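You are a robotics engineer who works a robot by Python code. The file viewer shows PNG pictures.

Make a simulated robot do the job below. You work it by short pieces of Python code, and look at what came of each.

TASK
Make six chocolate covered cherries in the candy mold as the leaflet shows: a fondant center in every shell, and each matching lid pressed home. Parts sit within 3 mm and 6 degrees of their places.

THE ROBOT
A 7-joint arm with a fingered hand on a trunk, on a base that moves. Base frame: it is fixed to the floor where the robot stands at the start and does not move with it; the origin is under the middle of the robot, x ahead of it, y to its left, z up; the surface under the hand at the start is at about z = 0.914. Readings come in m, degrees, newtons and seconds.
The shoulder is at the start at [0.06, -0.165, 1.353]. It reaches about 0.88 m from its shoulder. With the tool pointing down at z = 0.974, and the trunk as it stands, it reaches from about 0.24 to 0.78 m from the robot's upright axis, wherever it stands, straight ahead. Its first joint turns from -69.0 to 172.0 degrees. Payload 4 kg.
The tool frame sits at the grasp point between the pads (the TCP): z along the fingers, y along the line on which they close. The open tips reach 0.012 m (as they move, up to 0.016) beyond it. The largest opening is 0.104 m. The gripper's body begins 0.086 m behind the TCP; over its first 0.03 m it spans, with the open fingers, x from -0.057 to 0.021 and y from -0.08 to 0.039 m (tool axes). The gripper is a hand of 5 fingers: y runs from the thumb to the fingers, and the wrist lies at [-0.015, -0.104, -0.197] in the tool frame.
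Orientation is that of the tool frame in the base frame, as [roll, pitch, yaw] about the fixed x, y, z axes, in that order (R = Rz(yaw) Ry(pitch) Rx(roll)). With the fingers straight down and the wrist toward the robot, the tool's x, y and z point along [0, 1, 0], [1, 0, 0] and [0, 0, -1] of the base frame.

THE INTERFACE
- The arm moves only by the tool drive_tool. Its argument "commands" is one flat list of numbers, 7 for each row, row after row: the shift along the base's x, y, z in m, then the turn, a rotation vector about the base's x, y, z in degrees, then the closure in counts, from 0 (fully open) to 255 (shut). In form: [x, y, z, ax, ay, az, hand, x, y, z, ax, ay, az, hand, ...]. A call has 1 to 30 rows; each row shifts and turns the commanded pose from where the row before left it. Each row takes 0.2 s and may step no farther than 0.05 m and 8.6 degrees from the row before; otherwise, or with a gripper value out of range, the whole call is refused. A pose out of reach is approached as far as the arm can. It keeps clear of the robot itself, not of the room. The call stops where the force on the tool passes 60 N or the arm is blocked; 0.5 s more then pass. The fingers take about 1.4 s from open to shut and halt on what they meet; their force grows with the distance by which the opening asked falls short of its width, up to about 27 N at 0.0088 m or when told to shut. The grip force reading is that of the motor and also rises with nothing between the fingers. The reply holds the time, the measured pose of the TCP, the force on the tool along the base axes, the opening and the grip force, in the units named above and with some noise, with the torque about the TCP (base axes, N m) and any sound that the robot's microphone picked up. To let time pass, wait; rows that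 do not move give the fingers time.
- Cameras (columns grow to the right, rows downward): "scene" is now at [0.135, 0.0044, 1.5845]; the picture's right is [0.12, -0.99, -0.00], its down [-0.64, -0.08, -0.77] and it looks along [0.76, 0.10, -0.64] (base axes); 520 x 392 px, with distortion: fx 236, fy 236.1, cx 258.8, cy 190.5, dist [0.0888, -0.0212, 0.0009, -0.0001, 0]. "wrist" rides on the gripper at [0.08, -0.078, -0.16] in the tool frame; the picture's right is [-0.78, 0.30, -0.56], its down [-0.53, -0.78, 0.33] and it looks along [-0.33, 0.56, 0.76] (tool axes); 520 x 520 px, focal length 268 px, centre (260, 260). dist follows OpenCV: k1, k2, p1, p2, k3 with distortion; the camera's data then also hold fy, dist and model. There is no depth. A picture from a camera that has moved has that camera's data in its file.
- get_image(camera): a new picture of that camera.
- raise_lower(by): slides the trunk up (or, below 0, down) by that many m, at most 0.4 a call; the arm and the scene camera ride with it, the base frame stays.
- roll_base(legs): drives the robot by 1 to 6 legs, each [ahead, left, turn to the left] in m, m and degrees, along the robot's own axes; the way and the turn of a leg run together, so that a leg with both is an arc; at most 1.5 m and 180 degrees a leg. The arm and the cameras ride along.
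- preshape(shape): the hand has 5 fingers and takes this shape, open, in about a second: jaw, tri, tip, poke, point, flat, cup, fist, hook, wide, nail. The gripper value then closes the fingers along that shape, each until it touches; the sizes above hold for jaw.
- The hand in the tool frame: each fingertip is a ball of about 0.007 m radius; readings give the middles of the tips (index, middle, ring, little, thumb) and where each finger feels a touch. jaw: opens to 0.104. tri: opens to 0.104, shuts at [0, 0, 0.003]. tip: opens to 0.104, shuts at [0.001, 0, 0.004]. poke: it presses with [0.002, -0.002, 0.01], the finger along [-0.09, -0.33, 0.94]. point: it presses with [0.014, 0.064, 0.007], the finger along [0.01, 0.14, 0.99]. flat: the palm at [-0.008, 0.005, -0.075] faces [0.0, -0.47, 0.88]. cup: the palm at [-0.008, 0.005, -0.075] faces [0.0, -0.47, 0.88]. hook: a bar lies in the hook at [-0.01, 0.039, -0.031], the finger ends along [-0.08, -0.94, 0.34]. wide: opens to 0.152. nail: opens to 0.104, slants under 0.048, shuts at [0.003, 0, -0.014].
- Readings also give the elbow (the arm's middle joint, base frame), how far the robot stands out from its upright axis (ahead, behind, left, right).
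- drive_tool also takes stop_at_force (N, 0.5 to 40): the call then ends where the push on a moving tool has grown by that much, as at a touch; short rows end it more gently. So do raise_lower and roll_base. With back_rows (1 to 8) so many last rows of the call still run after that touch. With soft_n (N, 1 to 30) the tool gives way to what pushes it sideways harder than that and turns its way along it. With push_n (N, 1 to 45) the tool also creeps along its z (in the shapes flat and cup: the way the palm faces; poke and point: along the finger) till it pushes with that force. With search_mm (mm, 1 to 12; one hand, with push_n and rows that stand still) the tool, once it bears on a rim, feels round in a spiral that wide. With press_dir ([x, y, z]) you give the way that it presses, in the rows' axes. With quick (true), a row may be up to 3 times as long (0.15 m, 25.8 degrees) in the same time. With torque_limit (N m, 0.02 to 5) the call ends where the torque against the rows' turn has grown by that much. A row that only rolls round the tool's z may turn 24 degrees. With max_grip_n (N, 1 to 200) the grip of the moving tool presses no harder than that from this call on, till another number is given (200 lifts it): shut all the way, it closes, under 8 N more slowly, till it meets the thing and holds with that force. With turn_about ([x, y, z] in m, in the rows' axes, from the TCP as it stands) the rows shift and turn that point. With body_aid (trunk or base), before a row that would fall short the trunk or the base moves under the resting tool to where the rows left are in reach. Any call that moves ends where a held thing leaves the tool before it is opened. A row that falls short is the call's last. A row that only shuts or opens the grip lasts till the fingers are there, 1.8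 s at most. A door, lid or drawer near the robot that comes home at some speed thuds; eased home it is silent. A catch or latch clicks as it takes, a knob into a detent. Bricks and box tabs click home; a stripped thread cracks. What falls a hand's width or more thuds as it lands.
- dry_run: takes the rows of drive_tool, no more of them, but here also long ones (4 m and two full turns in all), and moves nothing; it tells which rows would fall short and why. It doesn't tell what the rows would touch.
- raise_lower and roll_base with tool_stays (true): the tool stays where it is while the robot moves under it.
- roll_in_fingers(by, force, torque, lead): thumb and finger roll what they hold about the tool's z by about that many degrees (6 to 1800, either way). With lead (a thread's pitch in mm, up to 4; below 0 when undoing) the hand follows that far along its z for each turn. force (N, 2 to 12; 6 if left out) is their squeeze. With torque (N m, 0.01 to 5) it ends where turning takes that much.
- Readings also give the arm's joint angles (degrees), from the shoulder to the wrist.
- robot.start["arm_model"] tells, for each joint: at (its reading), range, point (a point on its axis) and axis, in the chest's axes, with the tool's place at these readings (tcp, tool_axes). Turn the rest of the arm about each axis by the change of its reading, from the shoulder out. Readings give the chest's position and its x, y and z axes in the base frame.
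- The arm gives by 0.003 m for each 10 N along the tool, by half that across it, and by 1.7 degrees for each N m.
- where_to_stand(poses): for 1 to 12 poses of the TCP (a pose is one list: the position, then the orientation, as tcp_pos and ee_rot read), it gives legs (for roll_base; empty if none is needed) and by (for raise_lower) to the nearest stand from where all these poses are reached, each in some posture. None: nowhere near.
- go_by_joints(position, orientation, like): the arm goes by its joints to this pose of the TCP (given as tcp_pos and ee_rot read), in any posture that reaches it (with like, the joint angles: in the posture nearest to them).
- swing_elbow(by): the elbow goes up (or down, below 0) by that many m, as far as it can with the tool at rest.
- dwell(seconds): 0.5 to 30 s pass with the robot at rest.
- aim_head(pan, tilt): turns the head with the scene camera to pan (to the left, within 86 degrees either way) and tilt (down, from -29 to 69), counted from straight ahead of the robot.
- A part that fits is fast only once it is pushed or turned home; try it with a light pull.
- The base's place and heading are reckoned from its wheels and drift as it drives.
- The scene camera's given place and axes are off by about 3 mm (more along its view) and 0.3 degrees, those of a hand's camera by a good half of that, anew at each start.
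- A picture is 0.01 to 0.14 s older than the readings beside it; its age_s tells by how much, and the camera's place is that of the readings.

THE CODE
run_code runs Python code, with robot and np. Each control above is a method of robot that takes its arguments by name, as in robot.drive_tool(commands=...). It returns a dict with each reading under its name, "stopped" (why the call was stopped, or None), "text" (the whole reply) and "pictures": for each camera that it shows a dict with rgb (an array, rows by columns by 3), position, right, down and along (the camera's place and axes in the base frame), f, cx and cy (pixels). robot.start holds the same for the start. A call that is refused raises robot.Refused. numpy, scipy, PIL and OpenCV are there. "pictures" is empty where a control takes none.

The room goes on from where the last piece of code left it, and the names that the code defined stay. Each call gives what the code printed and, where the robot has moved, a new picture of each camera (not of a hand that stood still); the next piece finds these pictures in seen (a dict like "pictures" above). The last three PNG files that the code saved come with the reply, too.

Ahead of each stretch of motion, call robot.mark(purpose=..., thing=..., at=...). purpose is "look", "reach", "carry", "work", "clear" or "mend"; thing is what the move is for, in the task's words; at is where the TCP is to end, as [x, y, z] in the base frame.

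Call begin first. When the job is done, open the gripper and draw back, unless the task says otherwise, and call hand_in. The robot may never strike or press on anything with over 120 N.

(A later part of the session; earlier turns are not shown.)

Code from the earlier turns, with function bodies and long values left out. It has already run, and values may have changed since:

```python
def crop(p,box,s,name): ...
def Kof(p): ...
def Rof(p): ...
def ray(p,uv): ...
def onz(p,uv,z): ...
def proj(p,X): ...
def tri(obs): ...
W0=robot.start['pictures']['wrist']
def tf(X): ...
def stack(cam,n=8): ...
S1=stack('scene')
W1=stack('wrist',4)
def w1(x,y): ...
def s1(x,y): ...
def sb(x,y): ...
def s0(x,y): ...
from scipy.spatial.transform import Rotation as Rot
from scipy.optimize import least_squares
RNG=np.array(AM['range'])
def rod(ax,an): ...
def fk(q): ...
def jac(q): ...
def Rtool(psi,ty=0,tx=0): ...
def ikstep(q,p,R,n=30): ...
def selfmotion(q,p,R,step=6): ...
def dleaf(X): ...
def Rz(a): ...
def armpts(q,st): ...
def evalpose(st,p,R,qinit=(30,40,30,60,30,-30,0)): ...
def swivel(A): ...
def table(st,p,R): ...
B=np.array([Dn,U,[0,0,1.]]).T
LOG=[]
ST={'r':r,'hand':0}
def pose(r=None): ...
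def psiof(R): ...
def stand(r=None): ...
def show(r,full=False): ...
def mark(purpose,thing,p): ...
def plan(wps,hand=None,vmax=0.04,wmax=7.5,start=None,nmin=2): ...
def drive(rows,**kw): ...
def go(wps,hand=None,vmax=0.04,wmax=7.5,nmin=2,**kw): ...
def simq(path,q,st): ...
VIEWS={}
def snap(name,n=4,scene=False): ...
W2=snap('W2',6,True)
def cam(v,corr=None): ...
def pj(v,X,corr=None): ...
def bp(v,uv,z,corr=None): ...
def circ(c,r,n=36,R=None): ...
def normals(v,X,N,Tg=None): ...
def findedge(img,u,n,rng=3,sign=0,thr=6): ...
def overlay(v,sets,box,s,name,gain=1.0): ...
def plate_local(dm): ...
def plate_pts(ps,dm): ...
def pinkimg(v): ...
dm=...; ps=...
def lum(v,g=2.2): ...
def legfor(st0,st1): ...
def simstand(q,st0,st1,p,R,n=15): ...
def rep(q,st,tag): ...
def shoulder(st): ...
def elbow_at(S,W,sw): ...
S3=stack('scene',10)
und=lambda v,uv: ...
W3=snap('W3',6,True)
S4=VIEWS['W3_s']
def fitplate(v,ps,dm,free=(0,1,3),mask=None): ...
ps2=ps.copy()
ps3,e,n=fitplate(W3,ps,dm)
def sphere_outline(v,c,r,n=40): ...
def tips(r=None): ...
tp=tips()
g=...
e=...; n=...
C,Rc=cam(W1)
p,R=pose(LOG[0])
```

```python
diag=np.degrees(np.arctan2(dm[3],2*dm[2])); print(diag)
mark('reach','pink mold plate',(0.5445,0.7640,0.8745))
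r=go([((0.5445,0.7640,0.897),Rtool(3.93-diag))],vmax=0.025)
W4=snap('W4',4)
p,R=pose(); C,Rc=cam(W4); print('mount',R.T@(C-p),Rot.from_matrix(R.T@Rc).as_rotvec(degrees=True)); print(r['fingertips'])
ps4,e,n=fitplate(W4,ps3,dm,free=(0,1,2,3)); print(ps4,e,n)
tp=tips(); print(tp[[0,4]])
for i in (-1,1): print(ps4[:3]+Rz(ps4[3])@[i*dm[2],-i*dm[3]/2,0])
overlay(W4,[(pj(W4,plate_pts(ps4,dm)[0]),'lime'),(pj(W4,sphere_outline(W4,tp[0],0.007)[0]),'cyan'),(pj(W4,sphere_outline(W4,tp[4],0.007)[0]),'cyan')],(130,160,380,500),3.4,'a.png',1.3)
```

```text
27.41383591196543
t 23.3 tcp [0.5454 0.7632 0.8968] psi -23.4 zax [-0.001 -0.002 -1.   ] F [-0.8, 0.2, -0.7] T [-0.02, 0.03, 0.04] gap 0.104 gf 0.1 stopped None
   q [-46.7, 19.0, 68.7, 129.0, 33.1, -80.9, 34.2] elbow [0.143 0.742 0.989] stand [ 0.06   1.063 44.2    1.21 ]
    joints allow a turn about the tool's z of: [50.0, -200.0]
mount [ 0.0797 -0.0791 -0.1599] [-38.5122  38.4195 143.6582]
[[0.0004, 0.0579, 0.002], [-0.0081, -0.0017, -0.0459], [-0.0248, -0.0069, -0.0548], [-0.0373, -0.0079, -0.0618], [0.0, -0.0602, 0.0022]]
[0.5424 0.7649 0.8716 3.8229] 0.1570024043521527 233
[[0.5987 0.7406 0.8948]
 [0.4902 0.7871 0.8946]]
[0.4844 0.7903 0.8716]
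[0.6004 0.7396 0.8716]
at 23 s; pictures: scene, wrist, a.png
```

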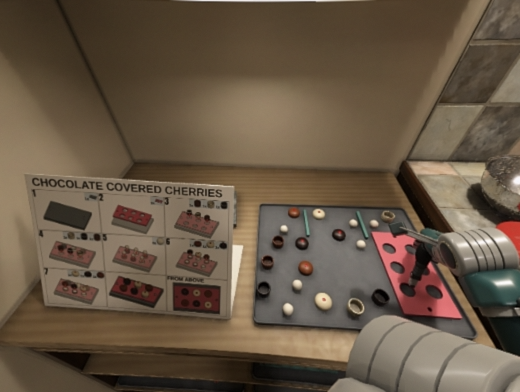

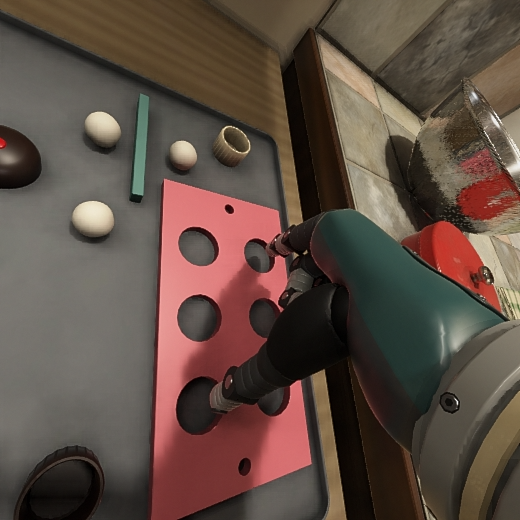

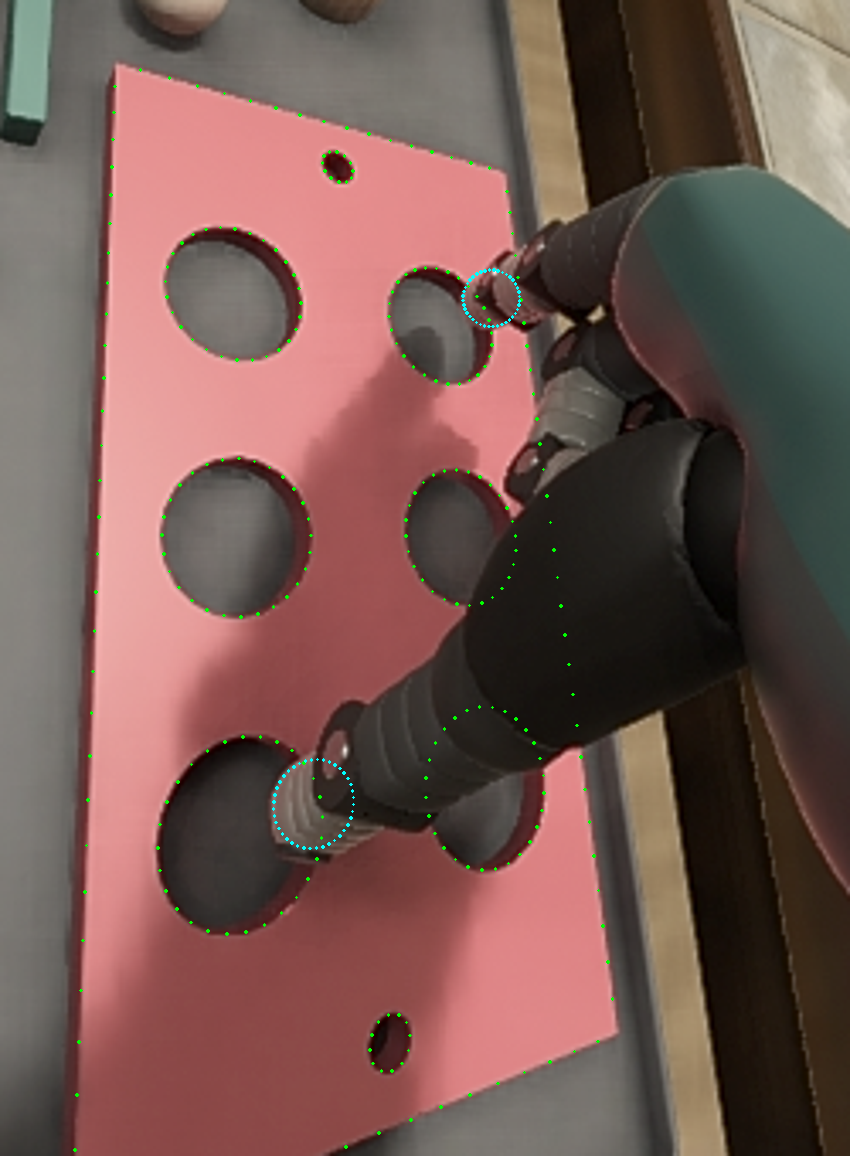

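```python
M0=np.array([0.080,-0.078,-0.160]); RM0=Rot.from_rotvec([-38.55,38.42,143.60],degrees=True).as_matrix()
CORR=np.zeros(6)
def toolof(v):
    if '_p' not in v:
        p,R=pose(v['r']); Rg=B.T@Rof(v)@RM0.T
        v['_p']=p; v['_Rt']=Rot.from_rotvec(0.6*Rot.from_matrix(Rg@R.T).as_rotvec()).as_matrix()@R
    return v['_p'],v['_Rt']
def cam(v,corr=None):
    if 'dist' in v:
        if '_C' not in v: v['_C']=B.T@np.array(v['position']); v['_R']=B.T@Rof(v)
        return v['_C'],v['_R']
    corr=CORR if corr is None else corr; p,R=toolof(v)
    return p+R@(M0+corr[:3]), R@Rot.from_rotvec(corr[3:]).as_matrix()@RM0
W1['r']={'tcp_pos':[0.867,0.0655,1.1751],'ee_rot':[180.0,-0.2,29.2]}
grp=[(W1,0),(W2,0),(W3,1),(W4,1)]
PS=[ps2.copy(),np.array([0.5434,0.7648,0.8716,3.9])]
for it in range(4):
    obs=[]
    for v,g in grp:
        X,N=plate_pts(PS[g],dm); u,n=normals(v,X,N); e,ok=findedge(pinkimg(v),u,n,rng=4 if it<1 else 2,sign=-1,thr=15); obs.append((v,g,e,n,ok))
    def unpack(x): return [np.r_[x[0:2],x[6],x[2]],np.r_[x[3:5],x[6],x[5]]],x[7:14],x[14:20],x[20:].reshape(-1,6)
    def res(x):
        P,d,c,nv=unpack(x); out=[]
        for k,(v,g,e,n,ok) in enumerate(obs):
            X=plate_pts(P[g],d)[0]; p=toolof(v)[0]; X=(X-p)@Rot.from_rotvec(nv[k,3:]).as_matrix().T+p+nv[k,:3]
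            rr=((pj(v,X,c)-e)*n).sum(1)[ok]; out.append(np.sign(rr)*np.sqrt(np.log1p((rr/0.3)**2))*0.3/0.5)
        out+= [c[:3]/0.0018,c[3:]/np.radians(0.2),nv[:,:3].ravel()/0.00025,nv[:,3:].ravel()/np.radians(0.07)]
        return np.concatenate(out)
    x0=np.r_[PS[0][[0,1,3]],PS[1][[0,1,3]],PS[0][2],dm,CORR,np.zeros(24)]
    o=least_squares(res,x0,x_scale='jac'); PS,dm,CORR,nv=unpack(o.x)
cov=np.linalg.inv(o.jac.T@o.jac); sd=np.sqrt(np.diag(cov))
print(PS,dm*1000,'\ncorr',CORR[:3]*1000,np.degrees(CORR[3:]),'sd',sd[14:17]*1000,np.degrees(sd[17:20]),'z sd',sd[6]); print(nv[:,:3]*1000,np.degrees(nv[:,3:]))
tp=tips(); print(tp[[0,4]],tp[[0,4]].mean(0))
overlay(W4,[(pj(W4,sphere_outline(W4,tp[0],0.007)[0]),'lime')],(250,215,310,275),12,'a.png',1.6)
overlay(W4,[(pj(W4,sphere_outline(W4,tp[4],0.007)[0]),'lime')],(195,365,255,425),12,'b.png',1.6)
```

```text
[array([0.5443, 0.769 , 0.8728, 3.8765]), array([0.5442, 0.7678, 0.8728, 3.8663])] [219.4852 115.7392  55.8006  57.8885  16.5943  96.6744   4.5892] 
corr [ 1.9607  0.3853 -0.0667] [0.0926 0.1339 0.0061] sd [1.3621 1.4132 1.7998] [0.0641 0.0895 0.1579] z sd 0.0018994243127239746
[[ 0.0763 -0.0214  0.0674]
 [-0.0765  0.0214  0.1279]
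 [-0.0839  0.289  -0.1797]
 [ 0.0835 -0.2891 -0.0153]] [[-0.0114 -0.0599 -0.0121]
 [-0.0012  0.0087  0.0093]
 [ 0.0333  0.0236  0.0296]
 [-0.0086  0.0077 -0.0214]]
[[0.5987 0.7406 0.8948]
 [0.4902 0.7871 0.8946]] [0.5444 0.7638 0.8947]
at 23 s; pictures: a.png, b.png
```

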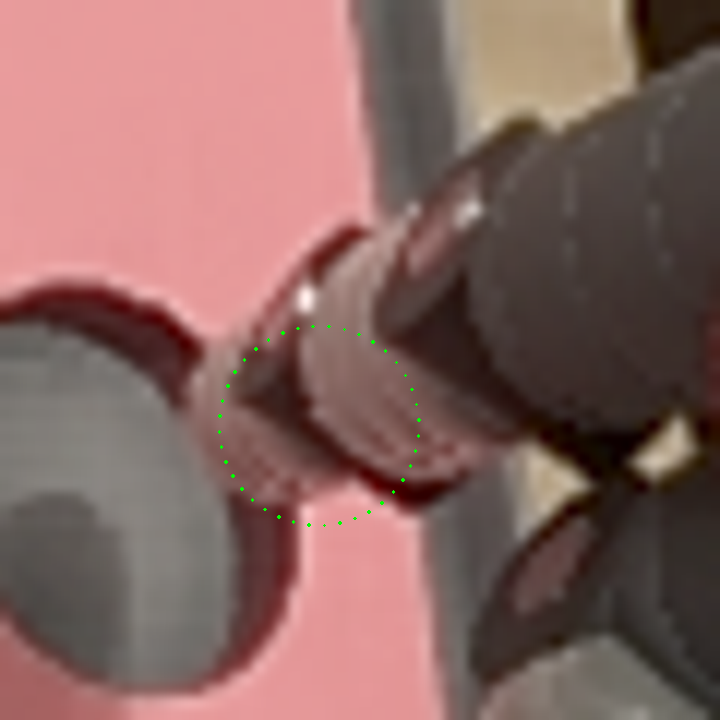

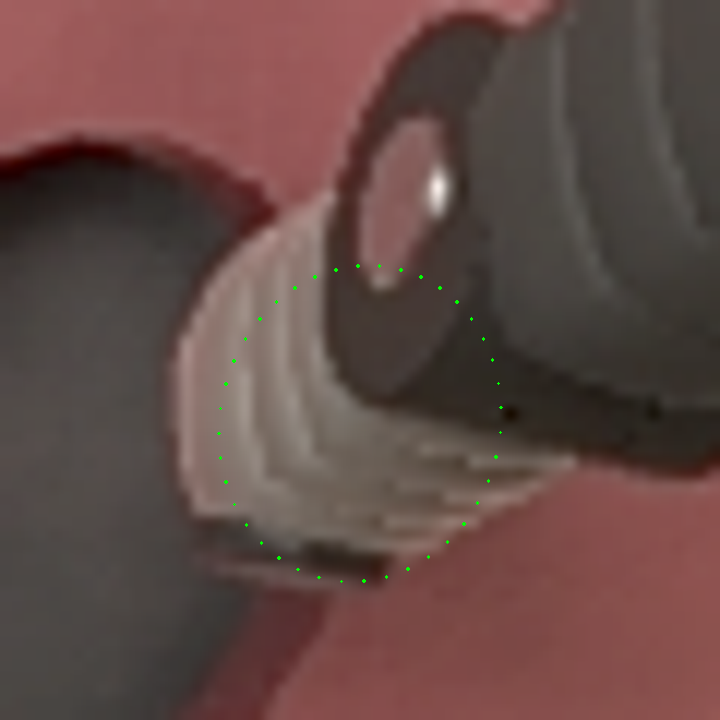

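```python
CORR=np.r_[np.array([-0.3,0.1,-0.9])*1e-3,CORR[3:]]
def row(d=(0,0,0),rv=(0,0,0),hand=None): return np.r_[B@np.array(d,float),B@np.array(rv,float),ST['hand'] if hand is None else hand]
rows,_=plan([((0.5433,0.7652,0.880),Rtool(3.87-diag))],vmax=0.008)
rows=np.vstack([rows]+[row((0,0,-0.001))]*9)
r=drive(rows,stop_at_force=2.5); print(r['text'])
```

```text
t 26.8 tcp [0.5431 0.7658 0.8731] psi -23.3 zax [-0.  0. -1.] F [-0.3, 0.1, 2.5] T [0.02, 0.01, -0.01] gap 0.104 gf 0.1 stopped stopped in row 13: the force on the tool changed by as much as was asked; the commanded pose now lies on the row's line, as far along as the tool got
   q [-45.7, 16.8, 65.4, 127.6, 30.1, -77.5, 33.6] elbow [0.138 0.751 0.982] stand [ 0.059  1.063 44.2    1.21 ]
    touch: [[-0.0002, 0.0586, 0.0081], -, -, -, [0.0004, -0.0594, 0.0077]]
    joints allow a turn about the tool's z of: [230.0, -220.0]
    stopped in row 13: the force on the tool changed by as much as was asked; the commanded pose now lies on the row's line, as far along as the tool got
time: 26.8
tcp_pos: [0.93, -0.1281, 0.8731]
ee_rot: [-180.0, 0.0, 4.2]
force: [-0.3, 0.1, 2.5]
ft_torque: [0.02, 0.01, -0.01]
finger_gap: 0.104
gripper_force: 0.1
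shape: tip
fingertips: [[-0.0003, 0.0591, 0.0019], [-0.0081, -0.0017, -0.0459], [-0.0248, -0.0069, -0.0548], [-0.0373, -0.0079, -0.0618], [0.0, -0.0598, 0.0012]]
touch: [[-0.0002, 0.0586, 0.0081], -, -, -, [0.0004, -0.0594, 0.0077]]
joint angles: [-45.7, 16.8, 65.4, 127.6, 30.1, -77.5, 33.6]
elbow: [0.7297, 0.2243, 0.9823]
joints allow a turn about the tool's z of: [230.0, -220.0]
trunk travel left (down, up): [-0.706, 0.204]
robot x, y, heading: [0.9709, 0.4421, -18.3]
stands out: [0.24, 0.242, 0.24, 0.619]
chest position: [0.97, 0.4383, 1.2099]
chest axes: [[0.9496, -0.3135, 0.0008], [0.3135, 0.9496, 0.003], [-0.0017, -0.0026, 1.0]]
head pan, tilt: [-38.0, 42.0]
stopped in row 13: the force on the tool changed by as much as was asked; the commanded pose now lies on the row's line, as far along as the tool got
at 27 s; pictures: scene, wrist
```

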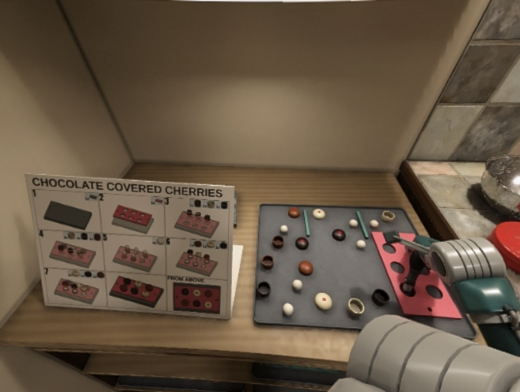

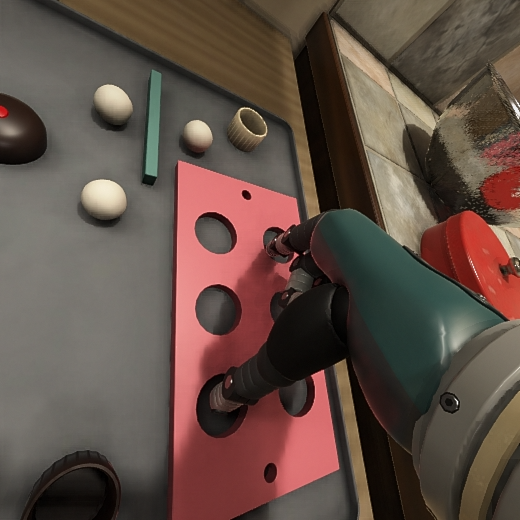

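```python
W5=snap('W5',4); ZT=0.8652
print(fitplate(W5,[0.543,0.7658,0.8732,3.87],dm,free=(0,1,2,3)))
r=drive([row((0,0,0.0005)),row(hand=255)],max_grip_n=15); print(r['fingertips'])
W6=snap('W6',4); print(fitplate(W6,[0.543,0.7658,0.8732,3.87],dm,free=(0,1,2,3)))
crop(W6,(170,190,350,460),4,'a.png')
```

```text
(array([0.5424, 0.7648, 0.8742, 3.8768]), np.float64(0.14176344443626412), np.int64(217))
t 27.7 tcp [0.5433 0.7656 0.8734] psi -23.9 zax [ 0.001  0.002 -1.   ] F [-0.2, -0.4, 4.7] T [-0.05, -0.03, 0.02] gap 0.0853 gf 0.0 stopped None
   q [-45.6, 16.9, 65.5, 127.6, 29.9, -77.8, 34.0] elbow [0.138 0.751 0.982] stand [ 0.059  1.063 44.2    1.212]
    touch: [[0.0024, 0.0545, 0.0091], -, -, -, [0.0029, -0.0539, 0.0085]]
    joints allow a turn about the tool's z of: [230.0, -220.0]
[[-0.0002, 0.0507, 0.0035], [-0.0081, -0.0017, -0.0459], [-0.0248, -0.0069, -0.0548], [-0.0373, -0.0079, -0.0618], [-0.0008, -0.0521, 0.0032]]
(array([0.5435, 0.7647, 0.8732, 3.7607]), np.float64(0.1364926211453179), np.int64(212))
at 28 s; pictures: scene, wrist, a.png
```

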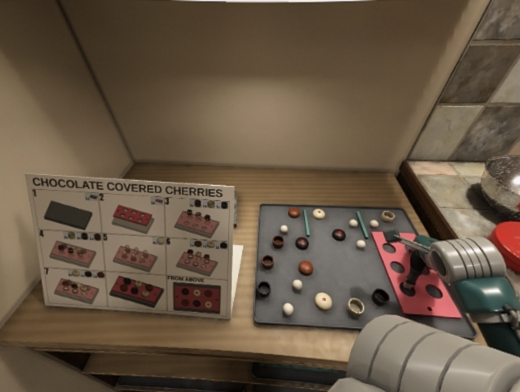

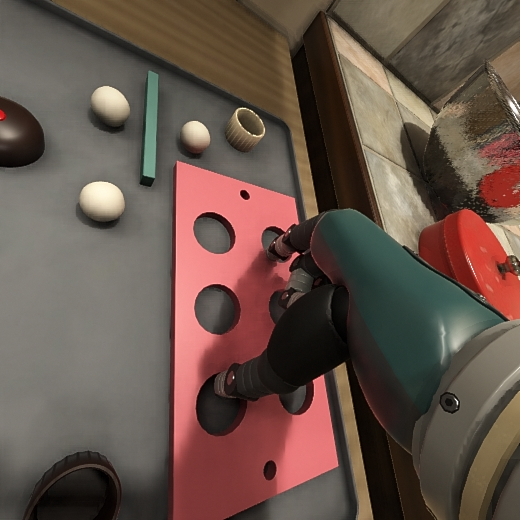

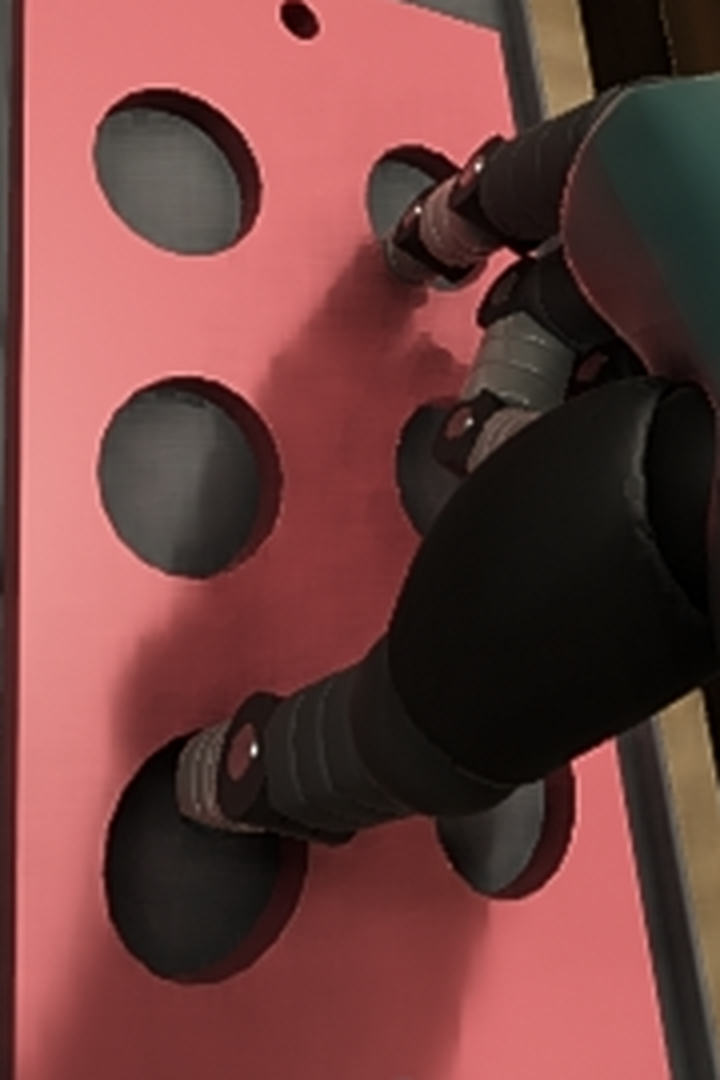

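```python
r=show(robot.dwell(seconds=0.5),True)
```

```text
t 28.2 tcp [0.5432 0.7672 0.8738] psi -23.9 zax [ 0.002  0.001 -1.   ] F [0.3, -0.4, 5.1] T [-0.01, 0.0, 0.04] gap 0.0826 gf 14.9 stopped None
   q [-45.5, 16.9, 65.5, 127.8, 29.8, -77.9, 34.1] elbow [0.138 0.751 0.982] stand [ 0.059  1.063 44.2    1.212]
    mean force: [-0.14, -0.94, 4.54]
    fingertips: [[0.0008, 0.048, 0.0042], [-0.0076, -0.0033, -0.0494], [-0.0246, -0.0069, -0.0574], [-0.0363, -0.0083, -0.0629], [-0.0012, -0.0497, 0.0031]]
    touch: [[0.0002, 0.046, 0.0061], -, -, -, [0.0019, -0.0472, 0.0037]]
at 28 s; pictures: scene, wrist
```

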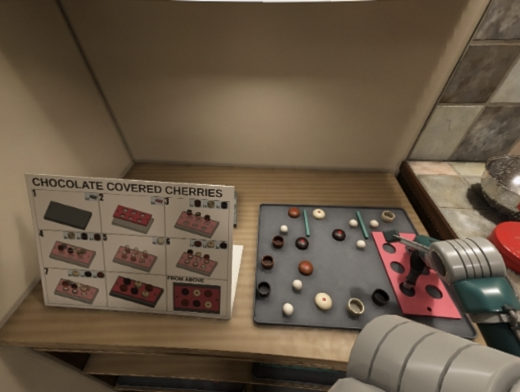

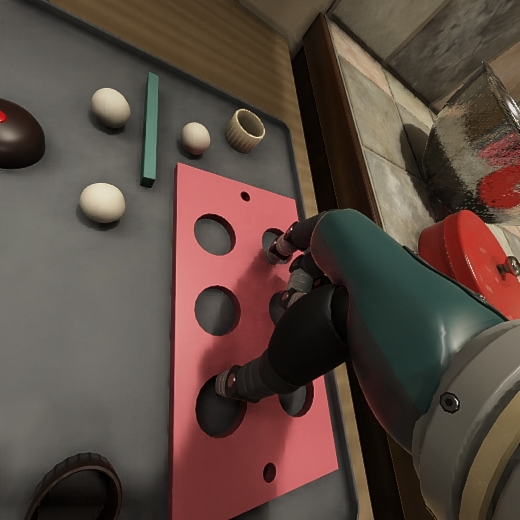

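```python
W7=snap('W7',3); print(fitplate(W7,[0.543,0.7658,0.8732,3.87],dm,free=(0,1,2,3)))
mark('carry','pink mold plate',(0.677,1.352,0.885))
r=drive([row((0,0,d)) for d in (0.002,0.004,0.006,0.008,0.009,0.009,0.007,0.004)]); print(r['fingertips'])
def plate6(x,dm):
    X,N=plate_local(dm); R=Rot.from_rotvec([x[4],x[5],0],degrees=True).as_matrix()@Rz(x[3]); return X@R.T+x[:3],N@R.T,R
def fitplate6(v,x,dm):
    x=np.array(x,float)
    for it in range(8):
        X,N,R=plate6(x,dm); u,n=normals(v,X,N,np.cross(R[:,2],N)); e,ok=findedge(pinkimg(v),u,n,rng=[8,8,5,4,3,2,2,2][it],sign=-1,thr=15)
        o=least_squares(lambda x:((pj(v,plate6(x,dm)[0])-e)*n).sum(1)[ok],x,loss='cauchy',f_scale=1 if it<4 else 0.3,x_scale=[1e-3]*3+[0.3]*3); x=o.x
    return x,np.median(np.abs(o.fun)),ok.sum()
W8=snap('W8',4); p,R=pose(); x8,e,n=fitplate6(W8,np.r_[p-[0,0,0.0005],3.87,0,0],dm); print(x8,e,n,'in tool',R.T@(x8[:3]-p))
```

```text
(array([0.5423, 0.766 , 0.8733, 3.4365]), np.float64(0.13788684476388796), np.int64(214))
t 30.2 tcp [0.5445 0.7642 0.922 ] psi -23.9 zax [ 0.001  0.002 -1.   ] F [0.2, 0.0, -1.9] T [-0.02, -0.01, 0.0] gap 0.0809 gf 15.2 stopped None
   q [-46.8, 20.7, 72.1, 131.3, 35.6, -85.3, 35.0] elbow [0.153 0.733 0.993] stand [ 0.059  1.064 44.2    1.211]
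    touch: [[-0.0006, 0.0427, 0.0036], -, -, -, [0.001, -0.0442, 0.0019]]
    joints allow a turn about the tool's z of: [40.0, -180.0]
[[0.0002, 0.0466, 0.0037], [-0.0072, -0.0022, -0.0586], [-0.0252, -0.0038, -0.0664], [-0.0373, -0.006, -0.0694], [0.0003, -0.0478, 0.0036]]
[ 0.5442  0.7643  0.9207 -0.0526  0.2093  0.2358] 0.136436580590879 196 in tool [-0.0001 -0.0003  0.0013]
at 30 s; pictures: scene, wrist
```

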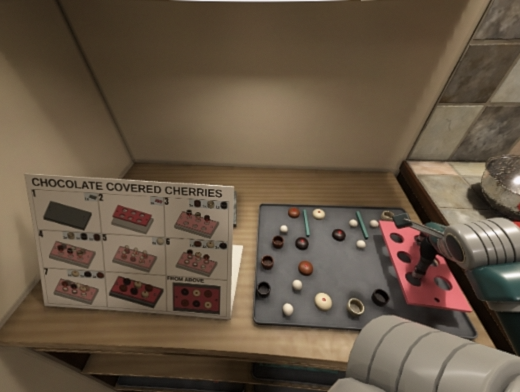

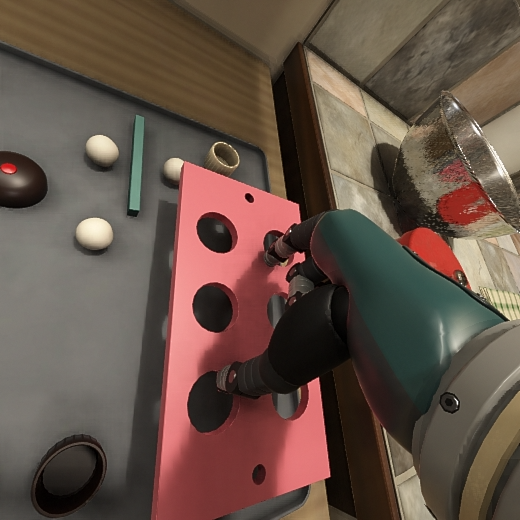

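```python
S5=stack('scene',6)
crop(S5,(190,165,300,335),7,'a.png')
def tri2(obs):
    A=np.zeros((3,3));b=np.zeros(3)
    for v,uv in obs:
        C=cam(v)[0]; r=bp(v,uv,0.0)-C; r/=np.linalg.norm(r);M=np.eye(3)-np.outer(r,r);A+=M;b+=M@C
    X=np.linalg.solve(A,b); return X,[np.round(pj(v,X)[0]-uv,1) for v,uv in obs]
print('TR',tri2([(S1,sb(557,600)),(S5,(235.5,186.5)),(S3,(215+1068/5,135+498/5))]))
print('TR by z',bp(S5,(235.5,186.5),1.123),bp(S3,(215+1068/5,135+498/5),1.123),'TL',bp(S5,(25.5,175),1.123))
print('BR',bp(S5,(230,319),0.864),bp(S3,(215+620/5,135+1105/5),0.864),'foot',bp(S5,(243,246),0.864))
print('check plate corner scene',bp(S4,(380+573/7,170+1038/7),0.8732), np.array([0.5428,0.7650,0.8732])+Rz(3.87)@[-dm[0]/2,-dm[1]/2,0])
w=[((0.56,0.84,0.945),Rtool(0)),((0.66,1.12,0.945),Rtool(72))]
rows,path=plan(w,vmax=0.03,wmax=6); qs=simq(path,ST['r']['joint angles'],stand()); print(len(rows))
for q in qs[::3]+[qs[-1]]: rep(q,stand(),'')
rows2,path2=plan([((0.677,1.352,0.92),Rtool(76))],start=path[-1],vmax=0.02); qs2=simq(path2,qs[-1],stand())
for q in qs2[::3]+[qs2[-1]]: rep(q,stand(),'2')
print(robot.dry_run(commands=[float(x) for x in rows.ravel()])['text'])
```

```text
TR (array([0.5373, 1.1943, 1.1206]), [array([-0.2, -0. ]), array([-0.4, -0.5]), array([0.5, 0.9])])
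TR by z [0.5333 1.1927 1.123 ] [0.5357 1.1954 1.123 ] TL [0.5234 1.6204 1.123 ]
BR [0.3785 1.1938 0.864 ] [0.3793 1.194  0.864 ] foot [0.5698 1.1955 0.864 ]
check plate corner scene [0.4397 0.6971 0.8732] [0.4372 0.6999 0.8732]
17
    [-47.  21.  72. 130.  37. -84.  33.] elb [0.15 0.73 1.  ] sw 54 clear 0.379
    [-48.  26.  71. 133.  47. -82.  25.] elb [0.18 0.72 1.01] sw 55 clear 0.379
    [-47.  34.  65. 132.  54. -79.  16.] elb [0.22 0.71 1.02] sw 57 clear 0.345
    [-42.  45.  56. 127.  62. -74.   7.] elb [0.28 0.71 1.04] sw 61 clear 0.298
    [-34.  60.  41. 118.  72. -67.  -4.] elb [0.37 0.72 1.07] sw 68 clear 0.245
    [-18.  80.  14. 106.  90. -53. -17.] elb [0.45 0.75 1.15] sw 85 clear 0.208
    [-13.  83.   6. 105.  93. -49. -18.] elb [0.46 0.76 1.17] sw 89 clear 0.206
   2 [ -4.  84.  -4. 104.  93. -48. -18.] elb [0.46 0.76 1.18] sw 90 clear 0.200
   2 [ 22.  68. -18. 101.  79. -62. -13.] elb [0.48 0.81 1.1 ] sw 72 clear 0.157
   2 [ 34.  56. -26.  95.  71. -68. -12.] elb [0.5  0.88 1.06] sw 62 clear 0.126
   2 [ 42.  47. -31.  87.  65. -69. -13.] elb [0.51 0.94 1.05] sw 55 clear 0.102
   2 [ 47.  41. -34.  81.  63. -69. -14.] elb [0.51 0.98 1.04] sw 52 clear 0.091
   2 [ 47.  41. -34.  81.  63. -69. -14.] elb [0.51 0.98 1.04] sw 52 clear 0.091
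every row is in reach
fingertips at the last pose, as now bent (base frame): [[1.346, -0.058, 0.941], [1.299, -0.075, 1.004], [1.3, -0.092, 1.011], [1.3, -0.104, 1.015], [1.252, -0.075, 0.942]]
at 30 s; pictures: scene, wrist, a.png
```

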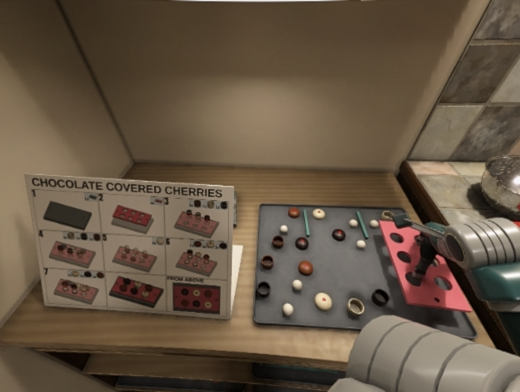

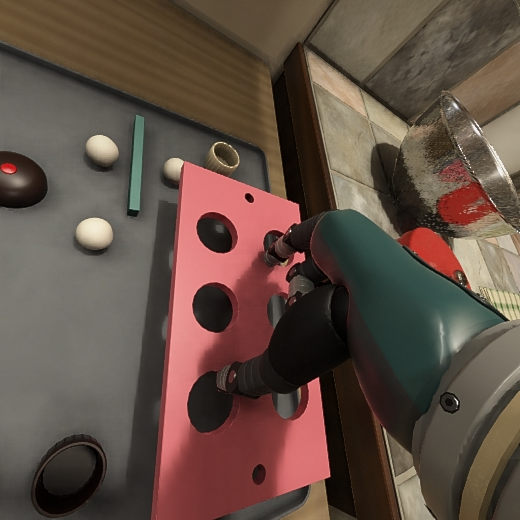

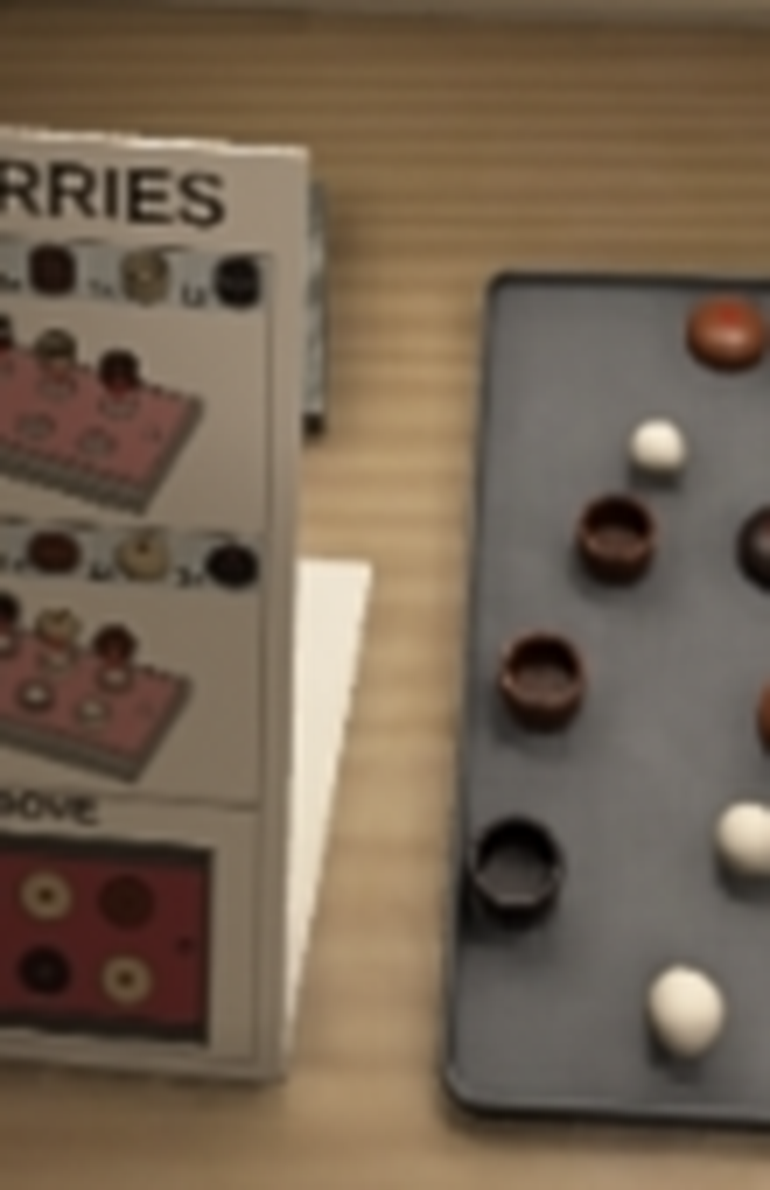

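```python
LB=np.array([0.379,1.194,0.864]); LT=np.array([0.536,1.194,1.123])
r=go([((0.565,0.84,0.945),Rtool(0)),((0.685,1.14,0.945),Rtool(75))],vmax=0.03,wmax=6); print(r['fingertips'])
W9=snap('W9',5); p,R=pose(); x9,e,n=fitplate6(W9,np.r_[p-[0,0,0.0013],psiof(R)+23.85,0,0],dm); print(x9,e,n,'in tool',R.T@(x9[:3]-p),x9[3]-psiof(R))
crop(W9,(0,30,330,300),3.8,'a.png')
```

```text
t 35.2 tcp [0.6845 1.1417 0.9465] psi 75.2 zax [ 0.003  0.006 -1.   ] F [-0.6, 0.8, -2.0] T [0.02, 0.02, -0.03] gap 0.0797 gf 15.3 stopped None
   q [-37.0, 103.2, 16.0, 98.8, 117.1, -32.7, -31.0] elbow [0.489 0.798 1.265] stand [ 0.062  1.064 44.2    1.211]
    touch: [[0.0006, 0.0427, 0.004], -, -, -, [0.0008, -0.0437, 0.0015]]
    joints allow a turn about the tool's z of: [10.0, -100.0]
[[-0.0004, 0.0466, 0.0046], [-0.0072, -0.0022, -0.0586], [-0.0252, -0.0038, -0.0664], [-0.0373, -0.006, -0.0694], [0.0003, -0.0478, 0.0036]]
[ 0.6845  1.1415  0.9449 97.9406 -0.0923 -0.0782] 0.11252503961002122 184 in tool [ 0.     -0.0002  0.0016] 22.73989273381514
at 35 s; pictures: scene, wrist, a.png
```

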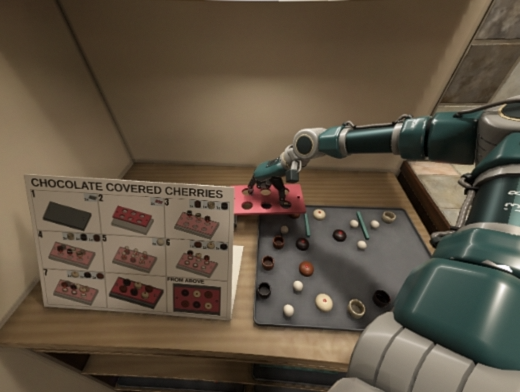

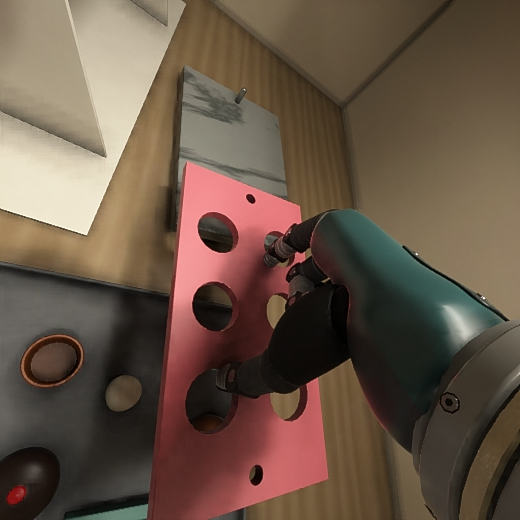

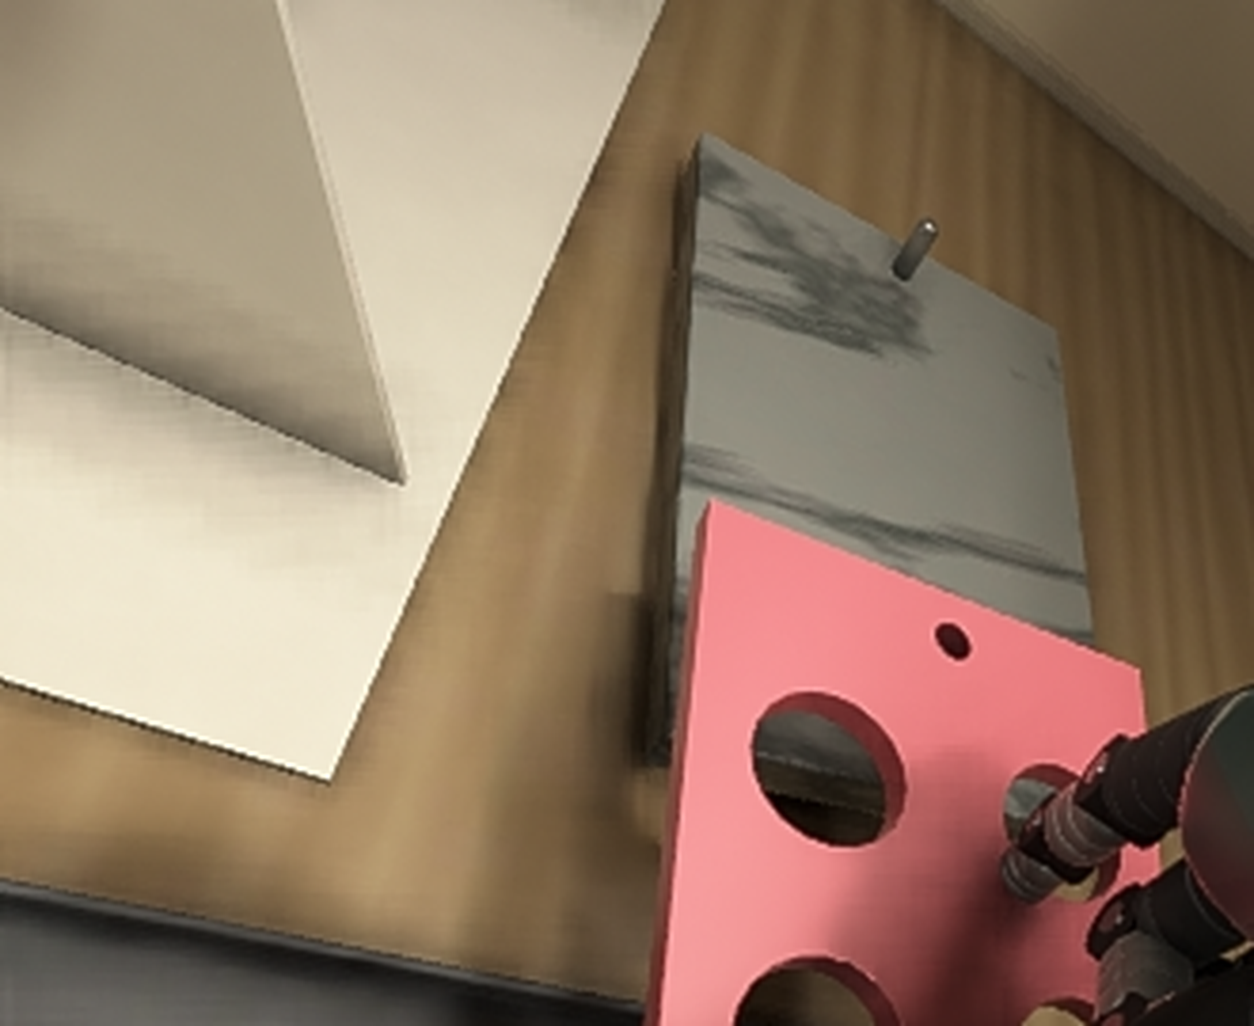

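```python
def w9(x,y): return (x/3.8,30+y/3.8)
for z in (0.874,0.877,0.88):
    a_=bp(W9,[w9(703,133),w9(1057,329),w9(903,273),w9(680,480),w9(1088,590),w9(820,765)],z); b_=bp(W1,[w1(63,233),w1(229,101),w1(114,134)],z)
    print(z,a_[:,:2].round(4).tolist(),'\n   W1',b_[:,:2].round(4).tolist(),'pin dist',np.linalg.norm(a_[2]-b_[2]),'widths',np.linalg.norm(a_[0]-a_[1]),np.linalg.norm(b_[0]-b_[1]))
print('foot',bp(W9,[w9(330,781),w9(403,484),w9(662,3),w9(0,680)],0.865))
print('tray parts',bp(W9,[(52,361)],0.885),bp(W9,[(123,393)],0.8755))
crop(W9,(225,80,260,115),25,'a.png')
def iklim(q,p,R,n=40):
    q=np.array(q,float)
    for i in range(n):
        pp,RR,pts,J=jac(q); e=np.r_[p-pp,Rot.from_matrix(R@RR.T).as_rotvec()]
        if np.linalg.norm(e)<1e-5: return q,True
        w=np.ones(7)
        for k in range(3):
            Jw=J*w; dq=w*(Jw.T@np.linalg.solve(Jw@Jw.T+1e-4*np.eye(6),e)); qn=q+np.degrees(dq)
            bad=((qn<RNG[:,0])&(dq<0))|((qn>RNG[:,1])&(dq>0))
            if not (bad&(w>0)).any(): break
            w[bad]=0
        q+=np.degrees(dq*min(1,0.3/np.abs(dq).max()))
    return q,np.linalg.norm(e)<1e-3
def simq(path,q,st):
    C=np.array([st[0],st[1],st[3]]); Rc=Rz(st[2]); out=[]
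    for p,R in path:
        q,ok=iklim(q,Rc.T@(p-C),Rc.T@R); out.append(q)
        if not ok: print('  ik fail',p)
    return out
rows2,path2=plan([((0.677,1.352,0.92),Rtool(77))],vmax=0.015); qs2=simq(path2,ST['r']['joint angles'],stand())
for q in qs2[::3]+[qs2[-1]]: rep(q,stand(),'2')
for tag,pp,psi in [('BL',(0.695,1.41,0.895),85),('FL',(0.64,1.40,0.895),90),('FL',(0.64,1.40,0.895),105)]:
    rows3,path3=plan([(pp,Rtool(psi))],vmax=0.015); rep(simq(path3,ST['r']['joint angles'],stand())[-1],stand(),tag)
```

```text
0.874 [[0.5874, 1.4596], [0.7375, 1.4885], [0.6665, 1.4584], [0.6137, 1.3112], [0.7613, 1.357], [0.6711, 1.2389]] 
   W1 [[0.6339, 1.2314], [0.7818, 1.2595], [0.7066, 1.2638]] pin dist 0.19866158856067992 widths 0.1529028083023448 0.1504821952703216
0.877 [[0.5874, 1.4548], [0.7356, 1.4833], [0.6655, 1.4536], [0.6133, 1.3083], [0.759, 1.3535], [0.67, 1.2369]] 
   W1 [[0.6315, 1.2291], [0.7784, 1.257], [0.7037, 1.2613]] pin dist 0.1960491849202648 widths 0.15093125575797783 0.1495055050760905
0.88 [[0.5874, 1.45], [0.7336, 1.4781], [0.6645, 1.4488], [0.613, 1.3054], [0.7568, 1.35], [0.6689, 1.2349]] 
   W1 [[0.6291, 1.2268], [0.775, 1.2545], [0.7008, 1.2588]] pin dist 0.19344647944286864 widths 0.14895970321361093 0.14852881488185934
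foot [[0.5652 1.1925 0.865 ]
 [0.5534 1.2753 0.865 ]
 [0.5598 1.5271 0.865 ]
 [0.5093 1.1915 0.865 ]]
tray parts [0.5776 1.0949 0.885 ] [0.6254 1.0803 0.8755]
   2 [-39. 104.  17.  98. 119. -32. -32.] elb [0.5  0.8  1.27] sw 113 clear 0.206
   2 [-48. 112.  22.  96. 124. -26. -31.] elb [0.52 0.85 1.29] sw 120 clear 0.175
   2 [-56. 120.  27.  94. 128. -22. -29.] elb [0.53 0.89 1.3 ] sw 125 clear 0.149
   2 [-61. 127.  30.  90. 130. -20. -27.] elb [0.54 0.94 1.3 ] sw 128 clear 0.129
   2 [-65. 135.  31.  85. 138. -18. -29.] elb [0.54 0.99 1.3 ] sw 133 clear 0.115
   2 [-66. 141.  29.  81. 148. -17. -35.] elb [0.54 1.02 1.31] sw 137 clear 0.108
   2 [-66. 141.  29.  81. 148. -17. -35.] elb [0.54 1.02 1.31] sw 137 clear 0.108
  ik fail [0.6921 1.3347 0.9094]
  ik fail [0.6927 1.3507 0.9064]
  ik fail [0.6933 1.3667 0.9033]
  ik fail [0.6939 1.3826 0.9003]
  ik fail [0.6945 1.3975 0.8974]
  ik fail [0.6949 1.4066 0.8957]
  ik fail [0.695 1.41  0.895]
   BL [-66. 144.  28.  78. 163. -22. -53.] elb [0.54 1.04 1.31] sw 139 clear 0.113
  ik fail [0.6498 1.3429 0.9064]
  ik fail [0.6472 1.3583 0.9033]
  ik fail [0.6445 1.3737 0.9003]
  ik fail [0.6421 1.3879 0.8974]
  ik fail [0.6406 1.3967 0.8957]
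  ik fail [0.64  1.4   0.895]
   FL [-65. 140.  30.  86. 156. -19. -52.] elb [0.54 1.02 1.31] sw 136 clear 0.093
  ik fail [0.6551 1.3122 0.9125]
  ik fail [0.6525 1.3275 0.9094]
  ik fail [0.6498 1.3429 0.9064]
  ik fail [0.6472 1.3583 0.9033]
  ik fail [0.6445 1.3737 0.9003]
  ik fail [0.6421 1.3879 0.8974]
  ik fail [0.6406 1.3967 0.8957]
  ik fail [0.64  1.4   0.895]
   FL [-64. 136.  33.  86. 159. -30. -69.] elb [0.54 0.99 1.31] sw 131 clear 0.106
at 35 s; pictures: a.png
```

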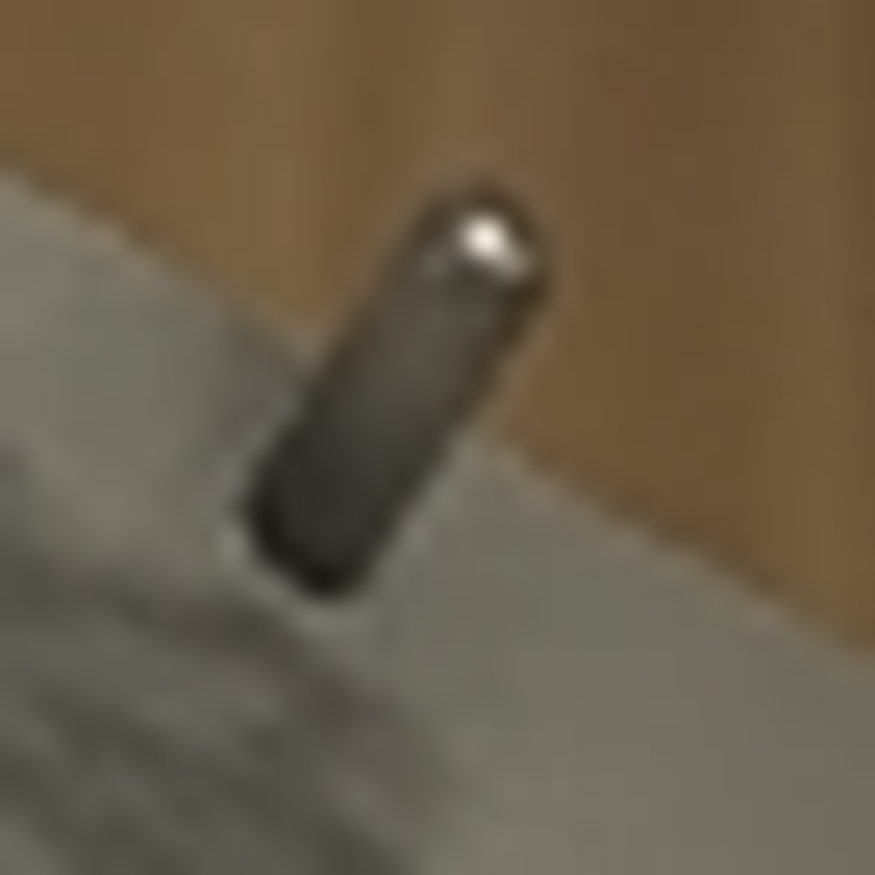

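```python
def dry(rows):
    t=robot.dry_run(commands=[float(x) for x in np.ravel(rows)])['text']; return t.split('fingertips at')[0].strip()
rows,path=plan([((0.735,1.35,0.942),Rtool(77.8))],vmax=0.025); d=dry(rows); print(d)
if d.startswith('every row'):
    r=drive(rows); rep(np.array(r['joint angles']),stand(),'now')
    W10=snap('W10',5); p,R=pose(); x10,e,n=fitplate6(W10,np.r_[p-[0,0,0.0016],psiof(R)+22.7,0,0],dm); print(x10,e,n,'in tool',R.T@(x10[:3]-p),x10[3]-psiof(R))
    crop(W10,(20,120,320,520),3,'a.png')
```

```text
would fall short: row 9, 10 (row 9: joint 1, 5 at its end (1 is at the shoulder); short by 0.008 m and 0.0 degrees; another posture of the arm reaches the last pose; with body_aid the robot looks for a place from which the rows are in reach)
at 35 s; pictures: scene, wrist
```

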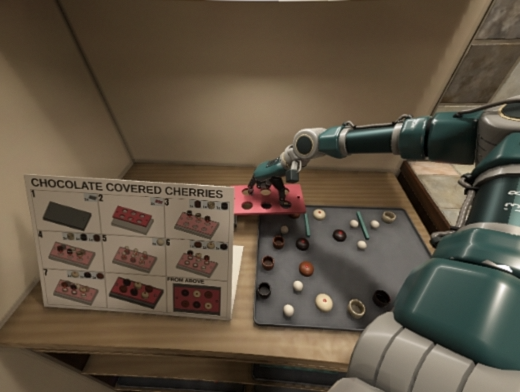

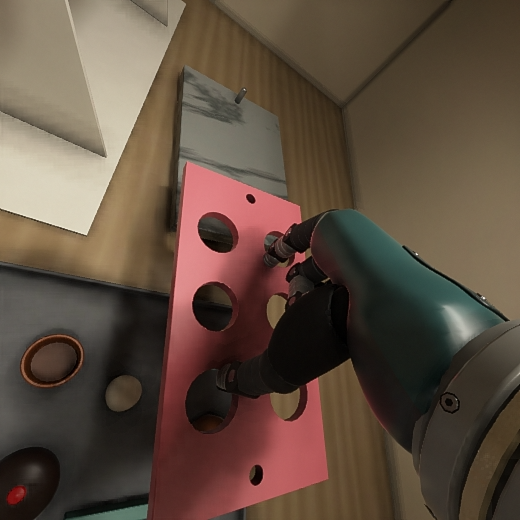

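```python
r=show(robot.swing_elbow(by=-0.14)); rep(np.array(r['joint angles']),stand(),'now')
rows,path=plan([((0.735,1.35,0.942),Rtool(77.8))],vmax=0.025); d=dry(rows); print(d)
qs2=simq(path,ST['r']['joint angles'],stand())
for q in qs2[::3]+[qs2[-1]]: rep(q,stand(),'2')
rows3,path3=plan([((0.683,1.355,0.89),Rtool(77.8))],start=path[-1],vmax=0.015); rep(simq(path3,qs2[-1],stand())[-1],stand(),'set')
```

```text
t 36.8 tcp [0.6855 1.1431 0.945 ] psi 75.2 zax [ 0.001  0.003 -1.   ] F [0.0, 0.4, -2.0] T [-0.03, 0.0, 0.01] gap 0.0797 gf 15.0 stopped None
   q [-60.5, 96.4, 47.0, 98.9, 106.3, -41.0, -25.4] elbow [0.488 0.786 1.224] stand [ 0.063  1.064 44.2    1.208]
    touch: [[0.0002, 0.0433, 0.0038], -, -, -, [0.0004, -0.0436, 0.002]]
    out of reach, approached as far as the arm can: row 1
   now [-60.  96.  47.  99. 106. -41. -25.] elb [0.49 0.79 1.22] sw 102 clear 0.206
would fall short: row 10 (row 10: joint 1, 5 at its end (1 is at the shoulder); short by 0.008 m and 0.0 degrees; another posture of the arm reaches the last pose; with body_aid the robot looks for a place from which the rows are in reach)
  ik fail [0.7336 1.3443 0.9421]
  ik fail [0.735 1.35  0.942]
   2 [-62.  99.  47.  97. 109. -39. -27.] elb [0.5  0.8  1.23] sw 104 clear 0.204
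   2 [-66. 113.  45.  89. 118. -33. -27.] elb [0.53 0.87 1.26] sw 113 clear 0.175
   2 [-66. 133.  34.  76. 146. -27. -41.] elb [0.55 0.97 1.29] sw 130 clear 0.156
   2 [-66. 142.  29.  70. 162. -27. -49.] elb [0.54 1.03 1.31] sw 139 clear 0.147
   2 [-66. 142.  29.  70. 162. -27. -49.] elb [0.54 1.03 1.31] sw 139 clear 0.147
  ik fail [0.7316 1.3503 0.9386]
  ik fail [0.7232 1.3511 0.9302]
  ik fail [0.7124 1.3522 0.9194]
  ik fail [0.7016 1.3532 0.9086]
  ik fail [0.6915 1.3542 0.8985]
  ik fail [0.6853 1.3548 0.8923]
  ik fail [0.683 1.355 0.89 ]
   set [-66. 142.  25.  82. 162. -15. -48.] elb [0.54 1.03 1.31] sw 141 clear 0.103
at 37 s; pictures: scene, wrist
```

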